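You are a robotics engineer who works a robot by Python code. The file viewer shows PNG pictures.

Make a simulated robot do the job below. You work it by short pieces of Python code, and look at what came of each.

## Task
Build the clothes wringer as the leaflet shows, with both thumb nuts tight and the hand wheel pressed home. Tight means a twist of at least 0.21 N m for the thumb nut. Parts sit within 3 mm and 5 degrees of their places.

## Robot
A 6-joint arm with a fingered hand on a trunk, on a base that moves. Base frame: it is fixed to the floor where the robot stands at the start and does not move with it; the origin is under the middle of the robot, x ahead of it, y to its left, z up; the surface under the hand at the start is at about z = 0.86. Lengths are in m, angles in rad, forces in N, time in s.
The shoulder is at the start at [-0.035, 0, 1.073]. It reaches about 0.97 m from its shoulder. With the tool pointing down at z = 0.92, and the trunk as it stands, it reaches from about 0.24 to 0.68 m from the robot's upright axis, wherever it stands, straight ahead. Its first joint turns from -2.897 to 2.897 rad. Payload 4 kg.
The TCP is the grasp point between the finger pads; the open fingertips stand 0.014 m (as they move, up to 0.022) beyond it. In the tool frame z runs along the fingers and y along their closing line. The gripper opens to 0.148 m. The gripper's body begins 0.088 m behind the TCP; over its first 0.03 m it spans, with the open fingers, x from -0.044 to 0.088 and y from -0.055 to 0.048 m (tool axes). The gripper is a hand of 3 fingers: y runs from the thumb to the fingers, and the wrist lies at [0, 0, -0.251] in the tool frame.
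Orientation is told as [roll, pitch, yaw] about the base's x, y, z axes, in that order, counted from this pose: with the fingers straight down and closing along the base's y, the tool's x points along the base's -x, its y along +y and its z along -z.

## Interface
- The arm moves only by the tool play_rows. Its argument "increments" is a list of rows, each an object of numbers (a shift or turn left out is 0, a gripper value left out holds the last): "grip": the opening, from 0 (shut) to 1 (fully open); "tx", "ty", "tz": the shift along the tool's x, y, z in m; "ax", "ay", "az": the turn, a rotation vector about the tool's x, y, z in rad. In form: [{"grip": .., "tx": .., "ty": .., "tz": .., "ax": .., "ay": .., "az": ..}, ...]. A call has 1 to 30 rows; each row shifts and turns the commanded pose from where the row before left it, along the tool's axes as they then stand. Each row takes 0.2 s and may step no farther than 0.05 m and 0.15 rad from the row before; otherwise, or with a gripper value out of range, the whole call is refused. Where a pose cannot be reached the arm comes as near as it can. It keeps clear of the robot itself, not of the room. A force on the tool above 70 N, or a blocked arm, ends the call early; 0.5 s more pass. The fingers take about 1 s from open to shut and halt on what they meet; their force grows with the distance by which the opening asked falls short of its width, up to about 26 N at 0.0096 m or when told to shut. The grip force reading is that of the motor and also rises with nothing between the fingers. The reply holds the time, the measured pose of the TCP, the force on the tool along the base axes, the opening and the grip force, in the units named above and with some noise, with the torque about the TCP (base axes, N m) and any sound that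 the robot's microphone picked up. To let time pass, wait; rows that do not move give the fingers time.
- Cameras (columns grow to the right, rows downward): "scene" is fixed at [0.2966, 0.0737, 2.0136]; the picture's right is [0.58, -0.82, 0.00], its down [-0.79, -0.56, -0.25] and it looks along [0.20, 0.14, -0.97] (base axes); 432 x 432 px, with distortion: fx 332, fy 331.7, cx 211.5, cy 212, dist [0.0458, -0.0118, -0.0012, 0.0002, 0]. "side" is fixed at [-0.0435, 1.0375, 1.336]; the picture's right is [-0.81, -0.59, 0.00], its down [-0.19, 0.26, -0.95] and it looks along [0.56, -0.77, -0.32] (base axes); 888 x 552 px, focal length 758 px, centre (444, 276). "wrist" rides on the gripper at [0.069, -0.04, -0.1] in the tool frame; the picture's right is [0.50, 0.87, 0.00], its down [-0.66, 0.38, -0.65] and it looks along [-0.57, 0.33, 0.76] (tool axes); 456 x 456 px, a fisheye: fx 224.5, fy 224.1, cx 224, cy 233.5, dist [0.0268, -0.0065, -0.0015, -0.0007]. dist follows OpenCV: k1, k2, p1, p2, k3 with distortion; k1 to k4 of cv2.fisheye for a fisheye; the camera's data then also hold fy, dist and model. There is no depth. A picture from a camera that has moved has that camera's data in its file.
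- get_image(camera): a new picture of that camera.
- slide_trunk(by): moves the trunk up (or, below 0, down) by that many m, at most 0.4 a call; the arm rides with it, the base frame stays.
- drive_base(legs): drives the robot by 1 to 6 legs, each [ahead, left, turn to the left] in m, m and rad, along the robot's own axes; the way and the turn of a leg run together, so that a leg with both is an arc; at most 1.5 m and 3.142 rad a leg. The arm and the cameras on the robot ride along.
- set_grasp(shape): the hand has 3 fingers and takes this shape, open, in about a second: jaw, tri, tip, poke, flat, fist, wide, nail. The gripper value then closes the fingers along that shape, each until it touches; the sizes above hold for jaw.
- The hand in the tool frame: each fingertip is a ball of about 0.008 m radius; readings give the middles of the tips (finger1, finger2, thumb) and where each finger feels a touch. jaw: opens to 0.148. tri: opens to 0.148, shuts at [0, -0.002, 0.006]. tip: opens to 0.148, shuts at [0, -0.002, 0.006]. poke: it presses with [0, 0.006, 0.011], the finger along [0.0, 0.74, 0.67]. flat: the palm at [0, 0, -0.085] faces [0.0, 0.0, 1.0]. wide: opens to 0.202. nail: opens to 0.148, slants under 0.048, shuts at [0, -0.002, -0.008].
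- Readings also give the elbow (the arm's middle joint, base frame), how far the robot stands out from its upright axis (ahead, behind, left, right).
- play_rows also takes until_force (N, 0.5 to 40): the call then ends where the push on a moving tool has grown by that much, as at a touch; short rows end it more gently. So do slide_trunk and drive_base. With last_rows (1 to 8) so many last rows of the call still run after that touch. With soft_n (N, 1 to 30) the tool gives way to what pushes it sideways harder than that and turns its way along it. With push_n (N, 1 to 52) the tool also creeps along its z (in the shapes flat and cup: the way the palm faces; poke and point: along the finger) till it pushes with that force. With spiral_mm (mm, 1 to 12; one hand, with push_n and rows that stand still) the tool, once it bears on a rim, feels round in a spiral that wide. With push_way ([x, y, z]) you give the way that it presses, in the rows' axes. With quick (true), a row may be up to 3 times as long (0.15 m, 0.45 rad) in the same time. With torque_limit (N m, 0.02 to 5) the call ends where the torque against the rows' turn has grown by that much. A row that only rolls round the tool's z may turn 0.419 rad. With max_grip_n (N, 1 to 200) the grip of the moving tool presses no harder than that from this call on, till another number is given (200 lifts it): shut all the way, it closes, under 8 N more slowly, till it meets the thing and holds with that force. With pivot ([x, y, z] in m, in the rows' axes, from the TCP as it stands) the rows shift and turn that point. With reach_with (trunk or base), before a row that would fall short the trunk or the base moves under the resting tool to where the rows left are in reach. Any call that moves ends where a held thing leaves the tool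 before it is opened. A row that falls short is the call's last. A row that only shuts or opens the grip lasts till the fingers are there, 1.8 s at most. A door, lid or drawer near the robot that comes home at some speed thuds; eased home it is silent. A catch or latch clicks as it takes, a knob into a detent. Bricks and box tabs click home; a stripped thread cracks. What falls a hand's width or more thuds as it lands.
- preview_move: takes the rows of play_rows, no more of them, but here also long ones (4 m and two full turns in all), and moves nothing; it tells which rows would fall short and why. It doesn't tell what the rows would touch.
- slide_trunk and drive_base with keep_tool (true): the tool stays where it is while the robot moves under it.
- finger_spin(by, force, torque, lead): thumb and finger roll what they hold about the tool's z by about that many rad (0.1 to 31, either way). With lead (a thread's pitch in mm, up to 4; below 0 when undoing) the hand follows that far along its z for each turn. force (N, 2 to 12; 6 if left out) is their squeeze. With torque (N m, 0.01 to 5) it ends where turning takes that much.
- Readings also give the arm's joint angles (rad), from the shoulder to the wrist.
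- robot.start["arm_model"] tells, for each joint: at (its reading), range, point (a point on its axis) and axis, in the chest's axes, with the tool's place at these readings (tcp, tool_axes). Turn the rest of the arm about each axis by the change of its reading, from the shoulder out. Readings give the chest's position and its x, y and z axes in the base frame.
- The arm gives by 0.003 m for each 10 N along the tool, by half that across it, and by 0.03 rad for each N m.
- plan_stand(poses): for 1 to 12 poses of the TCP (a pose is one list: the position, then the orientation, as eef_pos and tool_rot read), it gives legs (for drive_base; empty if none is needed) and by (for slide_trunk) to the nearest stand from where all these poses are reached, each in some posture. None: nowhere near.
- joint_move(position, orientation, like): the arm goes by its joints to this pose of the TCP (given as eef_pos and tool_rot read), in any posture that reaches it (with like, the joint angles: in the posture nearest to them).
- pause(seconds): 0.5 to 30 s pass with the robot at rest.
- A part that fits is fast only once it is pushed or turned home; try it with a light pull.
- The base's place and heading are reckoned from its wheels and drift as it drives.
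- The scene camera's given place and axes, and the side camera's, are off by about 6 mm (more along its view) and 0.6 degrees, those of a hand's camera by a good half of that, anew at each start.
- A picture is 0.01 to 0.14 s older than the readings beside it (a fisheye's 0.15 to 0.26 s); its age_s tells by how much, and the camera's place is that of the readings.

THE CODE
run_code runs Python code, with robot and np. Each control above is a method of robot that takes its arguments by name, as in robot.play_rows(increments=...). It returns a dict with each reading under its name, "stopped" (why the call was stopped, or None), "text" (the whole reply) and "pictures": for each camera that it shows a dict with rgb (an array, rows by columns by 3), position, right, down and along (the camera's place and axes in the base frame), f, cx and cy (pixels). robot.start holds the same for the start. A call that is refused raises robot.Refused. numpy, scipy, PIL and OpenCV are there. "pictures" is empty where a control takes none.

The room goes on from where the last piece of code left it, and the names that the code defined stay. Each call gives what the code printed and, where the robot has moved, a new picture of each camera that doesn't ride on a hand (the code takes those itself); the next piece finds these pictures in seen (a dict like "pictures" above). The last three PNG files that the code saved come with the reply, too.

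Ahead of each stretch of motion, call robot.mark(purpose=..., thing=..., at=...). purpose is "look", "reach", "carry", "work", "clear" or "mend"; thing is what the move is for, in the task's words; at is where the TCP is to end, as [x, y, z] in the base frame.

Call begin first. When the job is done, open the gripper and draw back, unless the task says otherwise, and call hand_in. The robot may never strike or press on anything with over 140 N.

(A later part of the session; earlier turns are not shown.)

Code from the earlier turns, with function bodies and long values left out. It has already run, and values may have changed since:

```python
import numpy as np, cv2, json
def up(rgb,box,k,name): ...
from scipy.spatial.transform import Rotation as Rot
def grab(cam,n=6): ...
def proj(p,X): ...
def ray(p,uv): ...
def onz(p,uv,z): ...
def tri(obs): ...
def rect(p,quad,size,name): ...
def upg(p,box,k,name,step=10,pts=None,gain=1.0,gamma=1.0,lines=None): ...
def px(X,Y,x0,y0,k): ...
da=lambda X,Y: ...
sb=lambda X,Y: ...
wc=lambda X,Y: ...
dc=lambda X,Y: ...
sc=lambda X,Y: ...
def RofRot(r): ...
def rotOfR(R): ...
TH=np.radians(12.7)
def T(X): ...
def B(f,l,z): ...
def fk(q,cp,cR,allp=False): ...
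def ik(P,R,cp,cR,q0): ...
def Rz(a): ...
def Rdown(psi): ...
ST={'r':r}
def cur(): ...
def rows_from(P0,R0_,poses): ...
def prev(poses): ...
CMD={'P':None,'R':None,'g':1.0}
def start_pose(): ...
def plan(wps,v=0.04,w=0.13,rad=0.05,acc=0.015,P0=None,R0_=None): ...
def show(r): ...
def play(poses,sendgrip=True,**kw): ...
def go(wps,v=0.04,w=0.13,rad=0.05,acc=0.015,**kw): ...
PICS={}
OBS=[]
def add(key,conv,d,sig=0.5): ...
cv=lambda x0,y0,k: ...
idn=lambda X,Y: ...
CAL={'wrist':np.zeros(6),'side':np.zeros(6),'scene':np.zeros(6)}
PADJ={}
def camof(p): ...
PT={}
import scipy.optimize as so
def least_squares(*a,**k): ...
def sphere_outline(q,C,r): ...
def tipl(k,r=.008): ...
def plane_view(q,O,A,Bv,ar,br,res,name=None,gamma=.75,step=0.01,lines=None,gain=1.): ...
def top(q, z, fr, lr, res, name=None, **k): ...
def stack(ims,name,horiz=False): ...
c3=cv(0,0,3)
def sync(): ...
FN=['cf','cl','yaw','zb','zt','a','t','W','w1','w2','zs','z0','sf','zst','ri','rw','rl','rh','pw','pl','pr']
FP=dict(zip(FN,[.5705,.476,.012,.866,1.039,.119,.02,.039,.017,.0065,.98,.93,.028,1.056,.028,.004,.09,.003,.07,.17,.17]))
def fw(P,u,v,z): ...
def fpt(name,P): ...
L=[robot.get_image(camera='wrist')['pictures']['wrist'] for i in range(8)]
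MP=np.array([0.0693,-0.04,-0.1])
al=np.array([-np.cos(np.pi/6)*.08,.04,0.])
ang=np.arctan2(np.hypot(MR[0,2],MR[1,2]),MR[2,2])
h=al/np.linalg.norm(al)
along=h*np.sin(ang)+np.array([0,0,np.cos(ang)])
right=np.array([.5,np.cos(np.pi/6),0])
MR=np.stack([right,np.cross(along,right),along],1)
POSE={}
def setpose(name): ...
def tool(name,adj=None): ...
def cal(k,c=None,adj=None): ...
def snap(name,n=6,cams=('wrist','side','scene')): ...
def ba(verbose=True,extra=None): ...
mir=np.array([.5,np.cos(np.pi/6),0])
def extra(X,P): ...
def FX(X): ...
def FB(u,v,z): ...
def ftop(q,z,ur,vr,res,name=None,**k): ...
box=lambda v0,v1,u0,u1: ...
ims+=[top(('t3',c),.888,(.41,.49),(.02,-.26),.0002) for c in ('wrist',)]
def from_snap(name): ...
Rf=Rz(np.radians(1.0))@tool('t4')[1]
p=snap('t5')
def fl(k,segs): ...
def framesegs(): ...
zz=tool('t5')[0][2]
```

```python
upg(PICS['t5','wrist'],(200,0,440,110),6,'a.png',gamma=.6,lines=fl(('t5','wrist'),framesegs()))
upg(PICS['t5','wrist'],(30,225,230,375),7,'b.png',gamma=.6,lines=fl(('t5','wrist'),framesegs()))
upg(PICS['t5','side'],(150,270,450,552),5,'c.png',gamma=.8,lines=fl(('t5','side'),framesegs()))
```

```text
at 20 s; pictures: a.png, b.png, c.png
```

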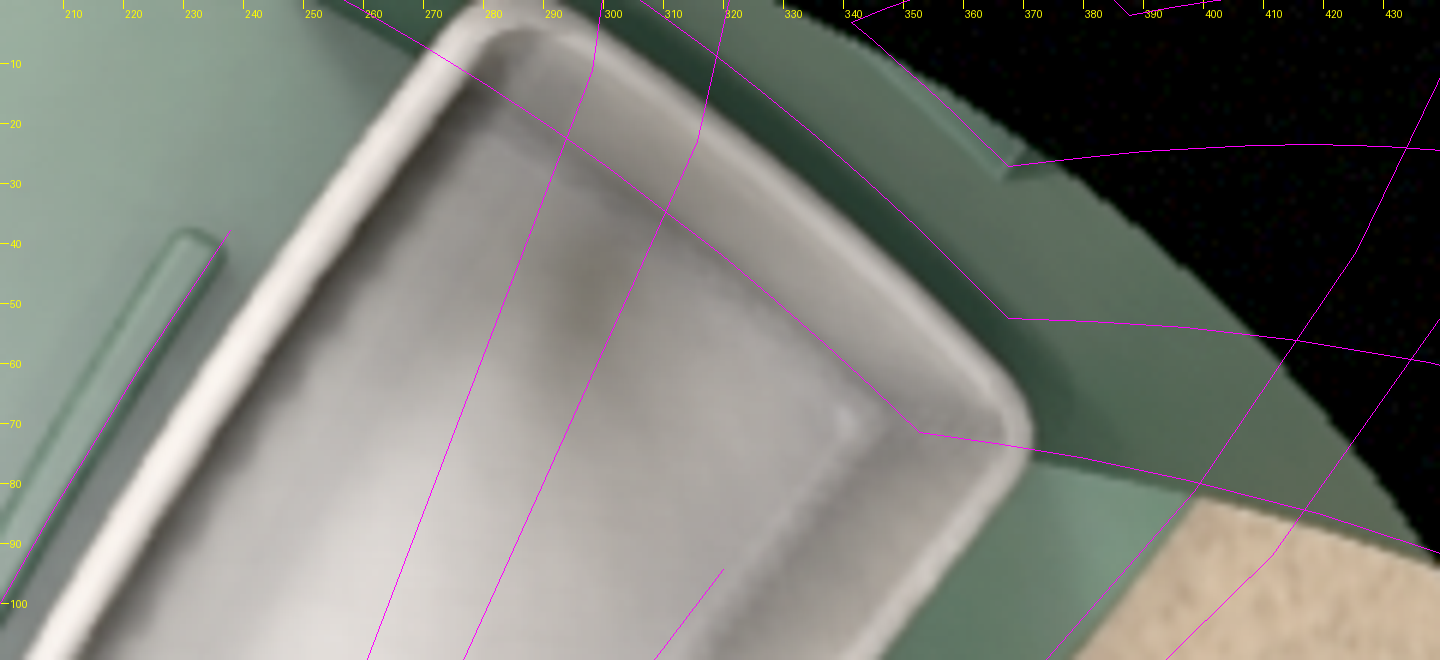

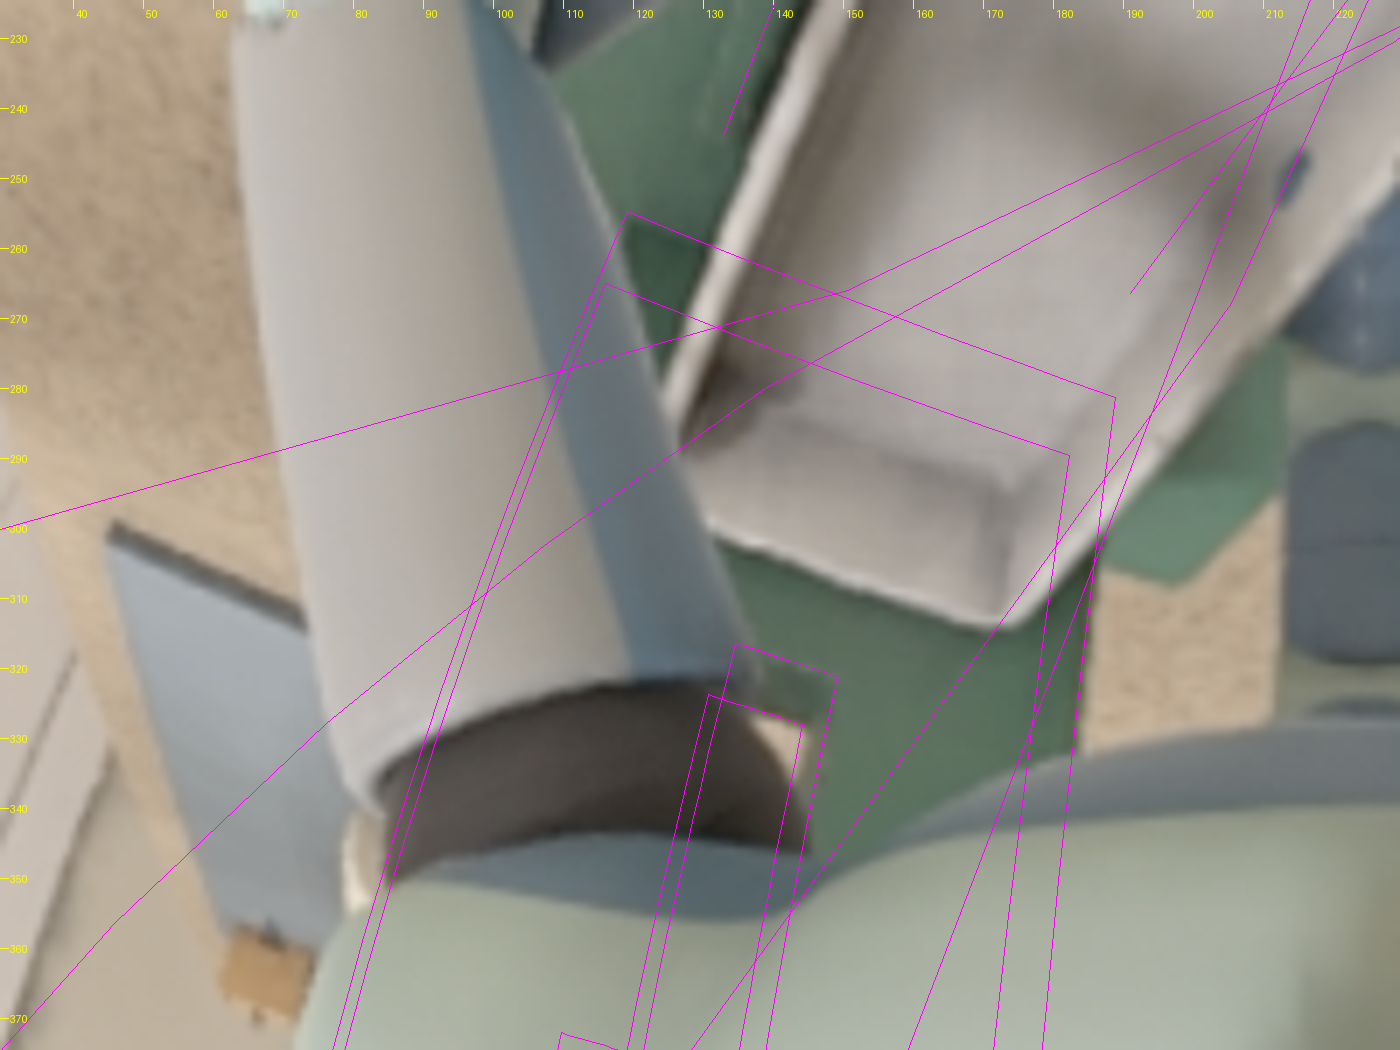

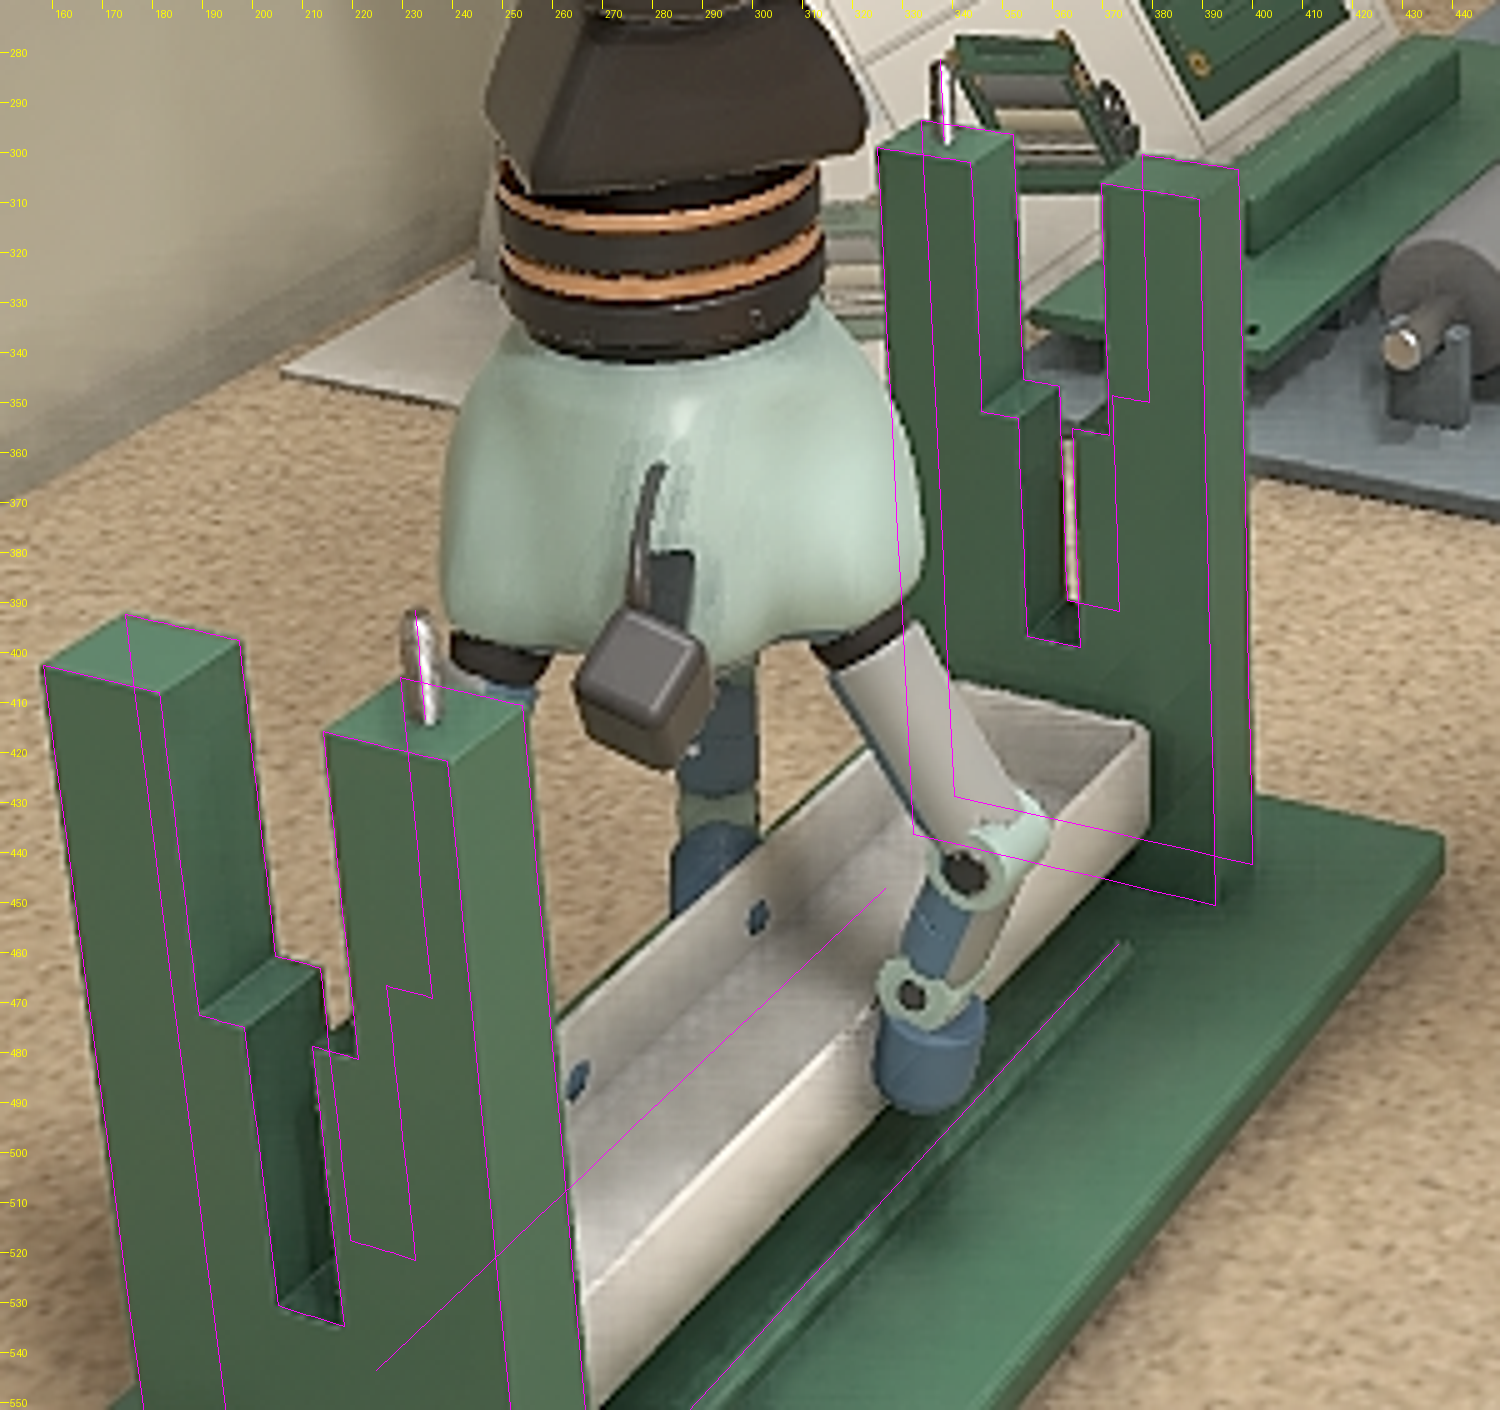

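```python
k=('t5','wrist')
add(k,cv(200,0,6),{'F:-ri-rw/2,rl,zb+rh':(203,237),'F:w2,a,z0':(1001,182)},.7)
add(k,cv(30,225,7),{'F:-W,-a,zb':(624,218),'F:pw,-pr,zb':(1176,589),'F:w2,-a,z0':(838,678),'mat_LF':(103,540),'blk1_pin':(258,1024)},.6)
add(('t5','side'),cv(150,270,5),{'T:cam':(657,714),'T:t4c':(967,872),'T:t4d':(913,995)},.5)
add(k,c3,{'T:t4a':(1040,635),'T:t4b':(912,549),'T:t4c':(263,626),'T:t4d':(425,553)},.7)
ba(verbose=['T:cam','mat','shelf'],extra=extra)
print(FX(tool('t5')[0]))
zz=tool('t5')[0][2]
stack([ftop(('t5',c),zz+.0005,(-.045,.045),(-.14,.14),.0002,lines=[box(-FP['a'],FP['a'],-FP['ri'],FP['ri'])]) for c in ('wrist','side')],'a.png')
```

```text
rms 0.6
wrist [ 2.2 -0.3 -2.1 -5.6 -3.5  1. ] sd [0.4 1.7 2.  1.6 1.5 1.4]
side [ 9.4  5.   1.4 -4.2 -6.6 -2.1] sd [1.4 2.5 1.9 1.2 1.3 1.3]
scene [-5.3  1.8  6.6  2.7 -3.6 -6.8] sd [4.2 3.8 2.8 3.3 3.4 1.4]
cf=568.6(0.7) cl=476.7(0.8) yaw=18.7(1.5) zb=867.6(2.5) zt=1038.8(2.5) a=118.3(0.3) t=18.9(0.3) W=39.4(0.2) w1=16.0(0.2) w2=6.7(0.2) zs=979.8(2.5) z0=925.8(2.5) sf=28.1(0.4) zst=1057.8(2.5) ri=29.7(0.4) rw=3.7(0.8) rl=89.3(0.5) rh=4.3(0.6) pw=73.6(0.6) pl=167.1(2.0) pr=167.6(1.0)
T:cam [ 0.0866 -0.0507 -0.1093] [1.3 0.8 2.5]
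mat_LF [0.4183 0.1254 0.8589] [0.9 1.1 2.6]
mat_RF [ 0.4193 -0.3729  0.8626] [1.1 1.7 2.9]
shelf_b [0.6059 0.6152 1.3115] [1.8 1.3 2.5]
shelf_t [0.6063 0.6147 1.3324] [1.8 1.3 2.5]
  big ('t3', 'side') T:cam [-0.1  1.3]
  big ('t4', 'wrist') blk2_pin [-0.2 -1.5]
[ 0.0132 -0.0019  0.9106]
at 20 s; pictures: a.png
```

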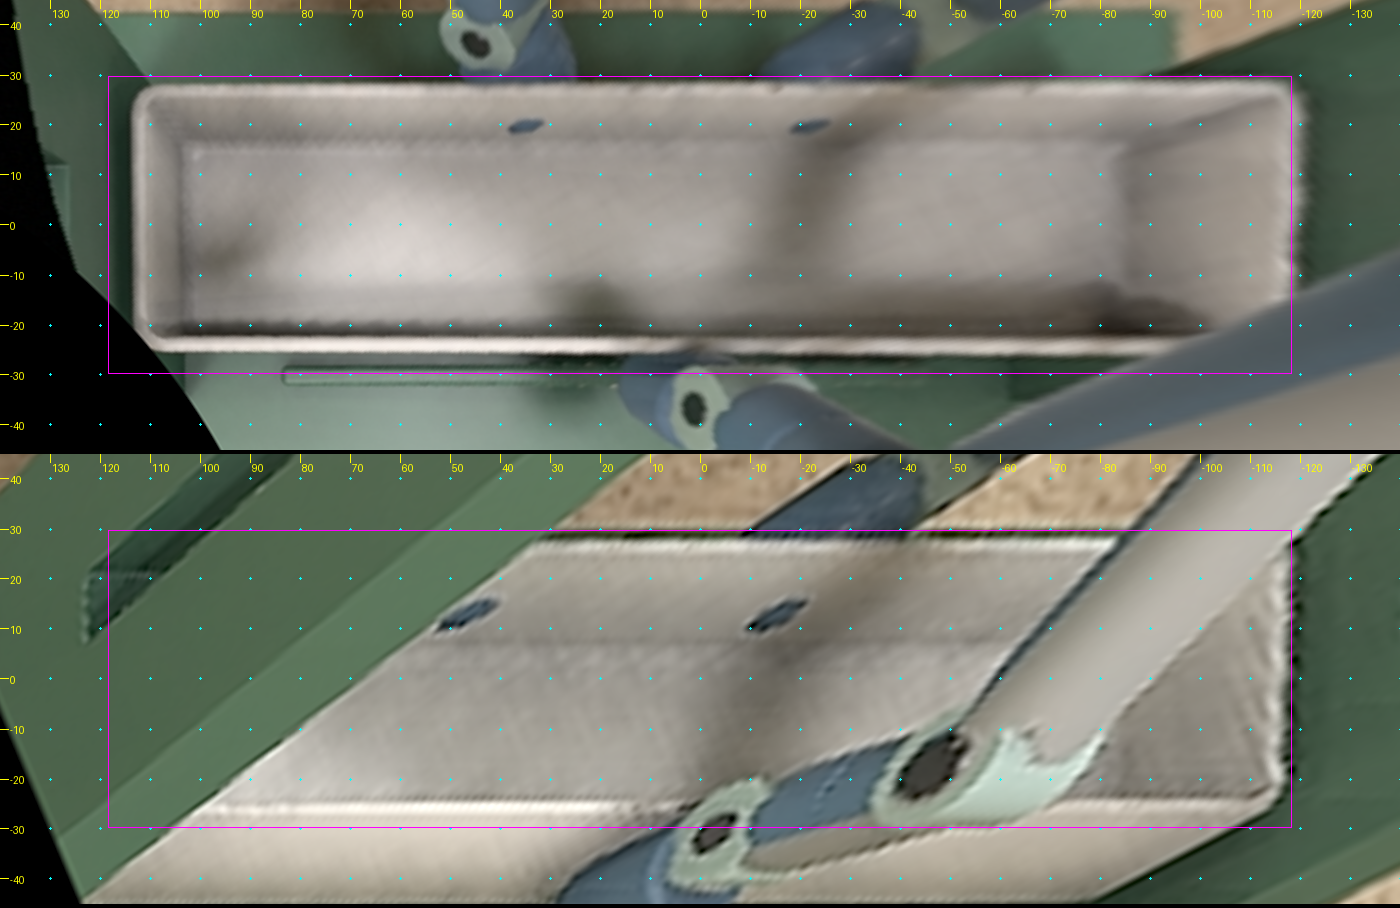

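```python
from_snap('t5');R5=tool('t5')[1]
r=go([(FB(.0122,-.0003,.904),R5,None),(FB(.0122,-.0003,.890),R5,None)],v=.003,acc=.003,rad=.002,until_force=3)
p=snap('t6');print(FX(tool('t6')[0]))
zz=tool('t6')[0][2]
stack([ftop(('t6',c),zz+.0005,(-.045,.045),(-.14,.14),.0002,lines=[box(-FP['a'],FP['a'],-FP['ri'],FP['ri'])]) for c in ('wrist','side')],'a.png')
upg(PICS['t6','side'],(230,380,450,552),6,'b.png',gamma=.7)
```

```text
t 22.0 stopped stopped in row 8: the force on the tool changed by as much as was asked; the commanded pose now lies on the row's line, as far along as the tool got TCP(flz) [0.5803 0.4777 0.895 ] rot [  0.11   0.11 -88.39] F(flz) [1.2 0.2 0.6] M [-0.026 -0.025  0.02 ]
   opening: 0.0669 | grasp_force: 10.2 | fingertips: [[0.0286, 0.0185, 0.0047], [-0.0302, 0.0178, 0.0045], [-0.0003, -0.0448, 0.0048]] | touch: [[0.0292, 0.0136, 0.0054], [-0.0304, 0.0135, 0.0064], [0.0005, -0.0401, 0.006]] | joint angles: [-0.787, 0.583, 0.0, 1.546, -0.152, 0.894, 0.817] | joints allow a turn about the tool's z of: [2.094, -3.84] | stopped in row 8: the force on the tool changed by as much as was asked; the commanded pose now lies on the row's line, as far along as the tool got | trunk [-0.225, 0.092]
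t6 pose [0.5803 0.4775 0.8954] [  0.16   0.2  -88.41]
[0.0117 0.0006 0.8954]
at 22 s; pictures: scene, side, a.png, b.png
```

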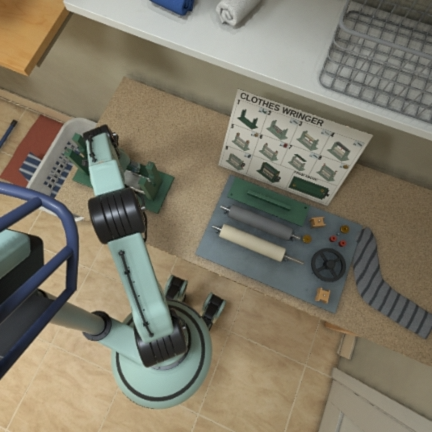

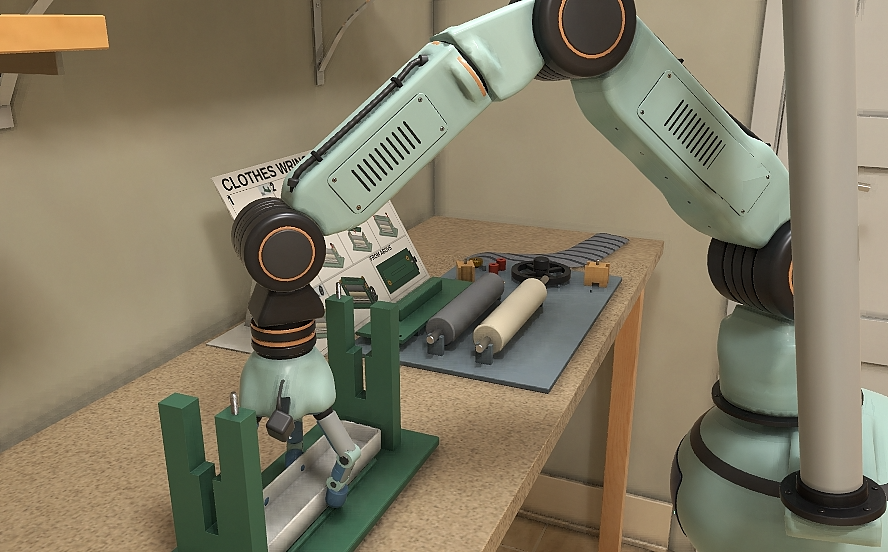

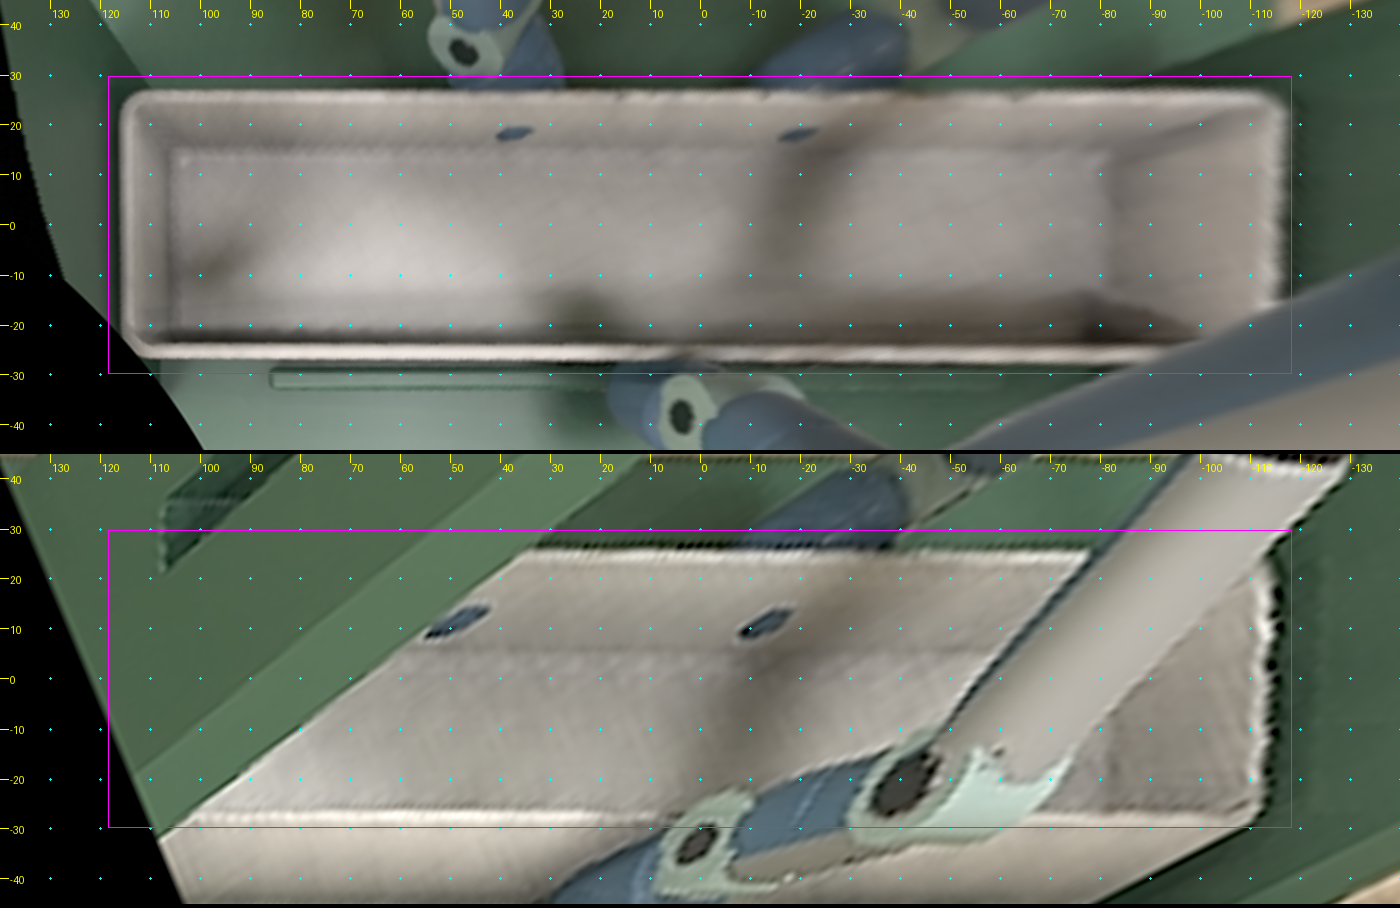

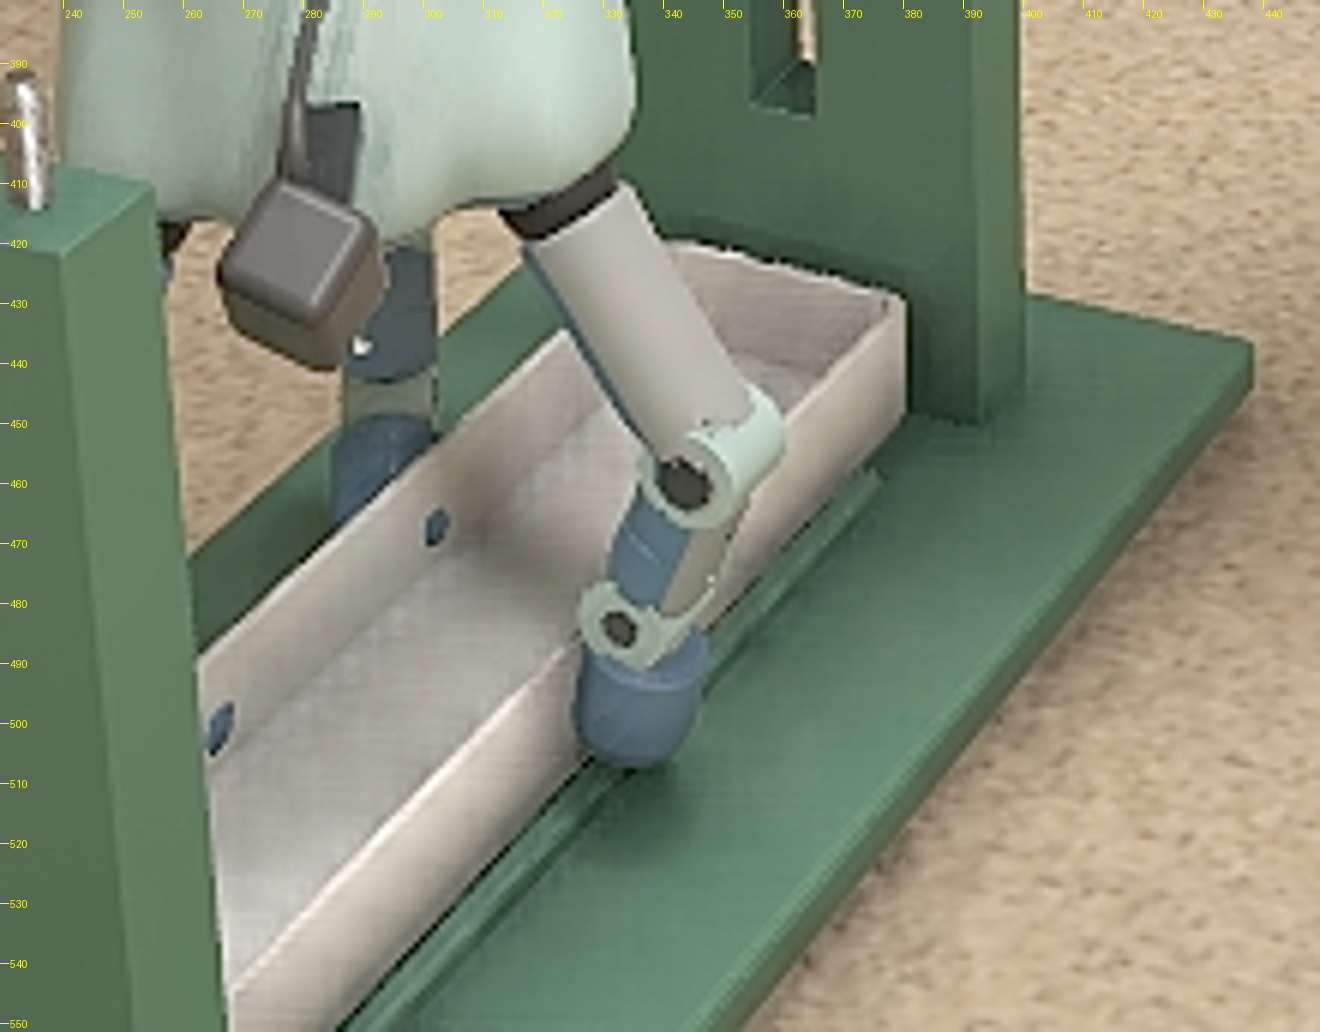

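```python
robot.mark(purpose='clear',thing='drip tray',at=list(FB(.012,0,1.09)))
r=robot.play_rows(increments=[dict(grip=0.6)]);ST['r']=r;CMD['g']=.6;show(r)
from_snap('t6');R6=tool('t6')[1]
r=go([(FB(.0117,0,1.09),R6,None)],v=.04,acc=.012)
p=snap('t7')
upg(p,(0,0,456,456),3,'c.png',step=20,gamma=.7)
```

```text
t 23.3 stopped None TCP(flz) [0.5803 0.4777 0.8948] rot [  0.11   0.23 -88.39] F(flz) [0.1 0.8 0.1] M [ 0.025  0.066 -0.01 ]
   mean force: [-0.24, 0.24, 0.51] | opening: 0.093 | grasp_force: 0.0 | fingertips: [[0.0466, 0.0271, 0.0064], [-0.0481, 0.027, 0.0059], [-0.0005, -0.0527, 0.0056]] | joint angles: [-0.785, 0.583, 0.0, 1.546, -0.15, 0.894, 0.815] | joints allow a turn about the tool's z of: [2.094, -3.84] | trunk [-0.225, 0.092]
t 25.3 stopped None TCP(flz) [0.58   0.4784 1.0899] rot [  0.11   0.23 -88.39] F(flz) [ 0.  -0.3 -0.2] M [-0.014 -0.017 -0.02 ]
   opening: 0.0917 | grasp_force: 0.1 | fingertips: [[0.0466, 0.0271, 0.0064], [-0.0468, 0.0274, 0.0056], [-0.0005, -0.0527, 0.0056]] | joint angles: [-0.829, 0.401, 0.0, 1.269, -0.126, 1.351, 0.791] | joints allow a turn about the tool's z of: [2.094, -3.665] | trunk [-0.225, 0.092]
t7 pose [0.5803 0.4779 1.0896] [  0.16   0.23 -88.47]
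at 25 s; pictures: scene, side, c.png
```

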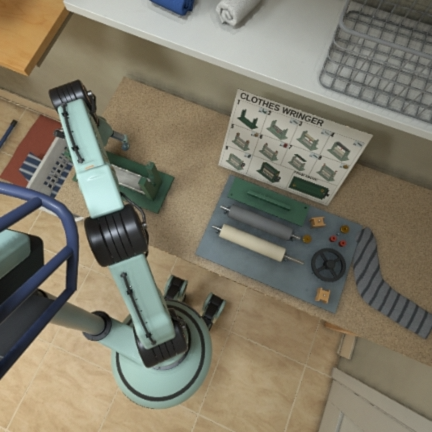

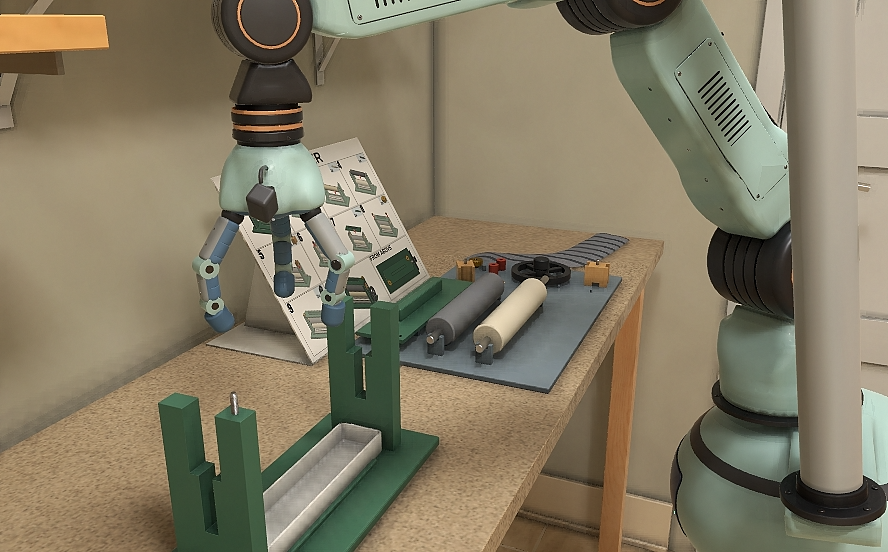

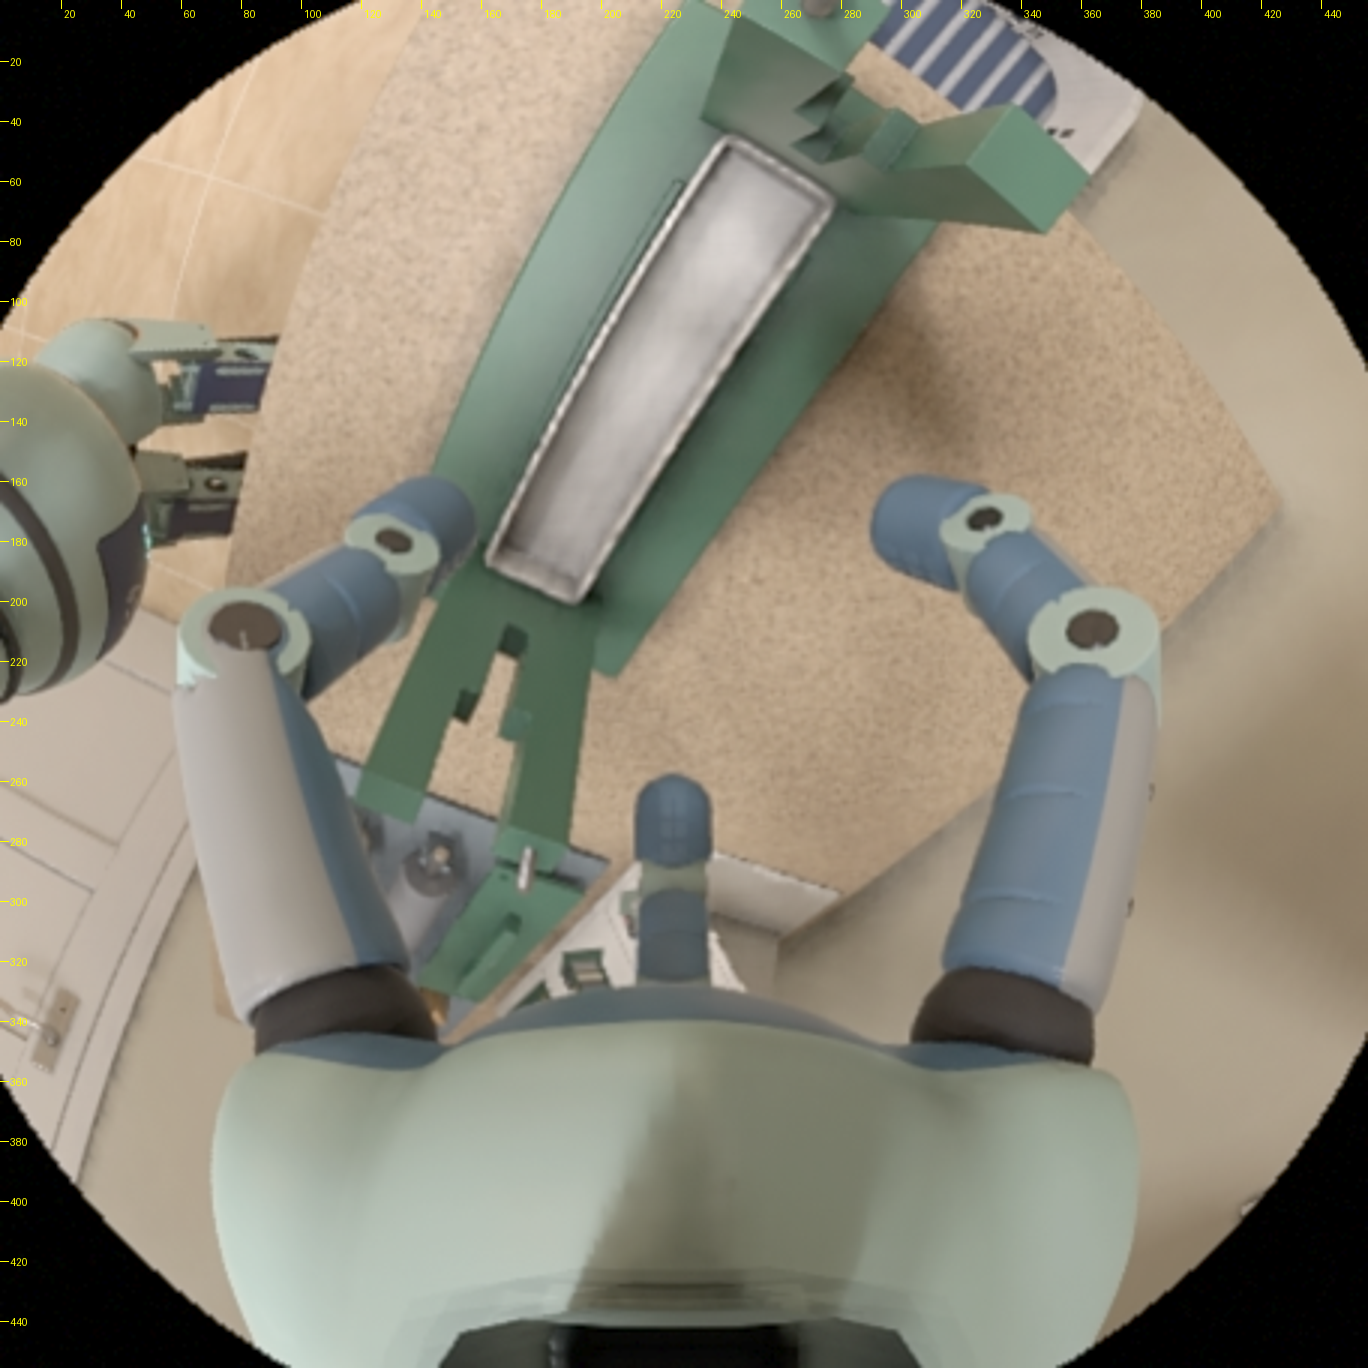

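```python
robot.mark(purpose='reach',thing='cream roller',at=list(B(.5365,-.04,.896)))
from_snap('t7')
Rc=Rdown(-np.pi/2-np.radians(.2))
r=go([(B(.55,.22,1.10),Rc,None),(B(.5365,-.04,1.02),Rc,None),(B(.5365,-.04,.945),Rc,None)],v=.045,rad=.07)
p=snap('c1')
upg(p,(0,0,456,456),3,'c.png',step=20,gamma=.7)
upg(PICS['t7','wrist'],(215,0,375,90),9,'a.png',gamma=.7)
upg(PICS['t7','wrist'],(105,175,225,310),10,'b.png',gamma=.7)
```

```text
t 29.0 stopped None TCP(flz) [ 0.5404 -0.0412  0.9463] rot [ -0.23   0.06 -89.65] F(flz) [-0.  -1.  -0.2] M [-0.025  0.026 -0.02 ]
   opening: 0.0916 | grasp_force: 0.0 | fingertips: [[0.0466, 0.0271, 0.0064], [-0.0468, 0.0274, 0.0056], [-0.0005, -0.0527, 0.0056]] | joint angles: [0.346, 0.122, 0.0, 2.101, 0.08, 0.761, -0.435] | joints allow a turn about the tool's z of: [3.316, -2.443] | trunk [-0.225, 0.092]
c1 pose [ 0.5402 -0.0413  0.946 ] [ -0.12   0.   -89.76]
at 29 s; pictures: scene, side, c.png, a.png, b.png
```

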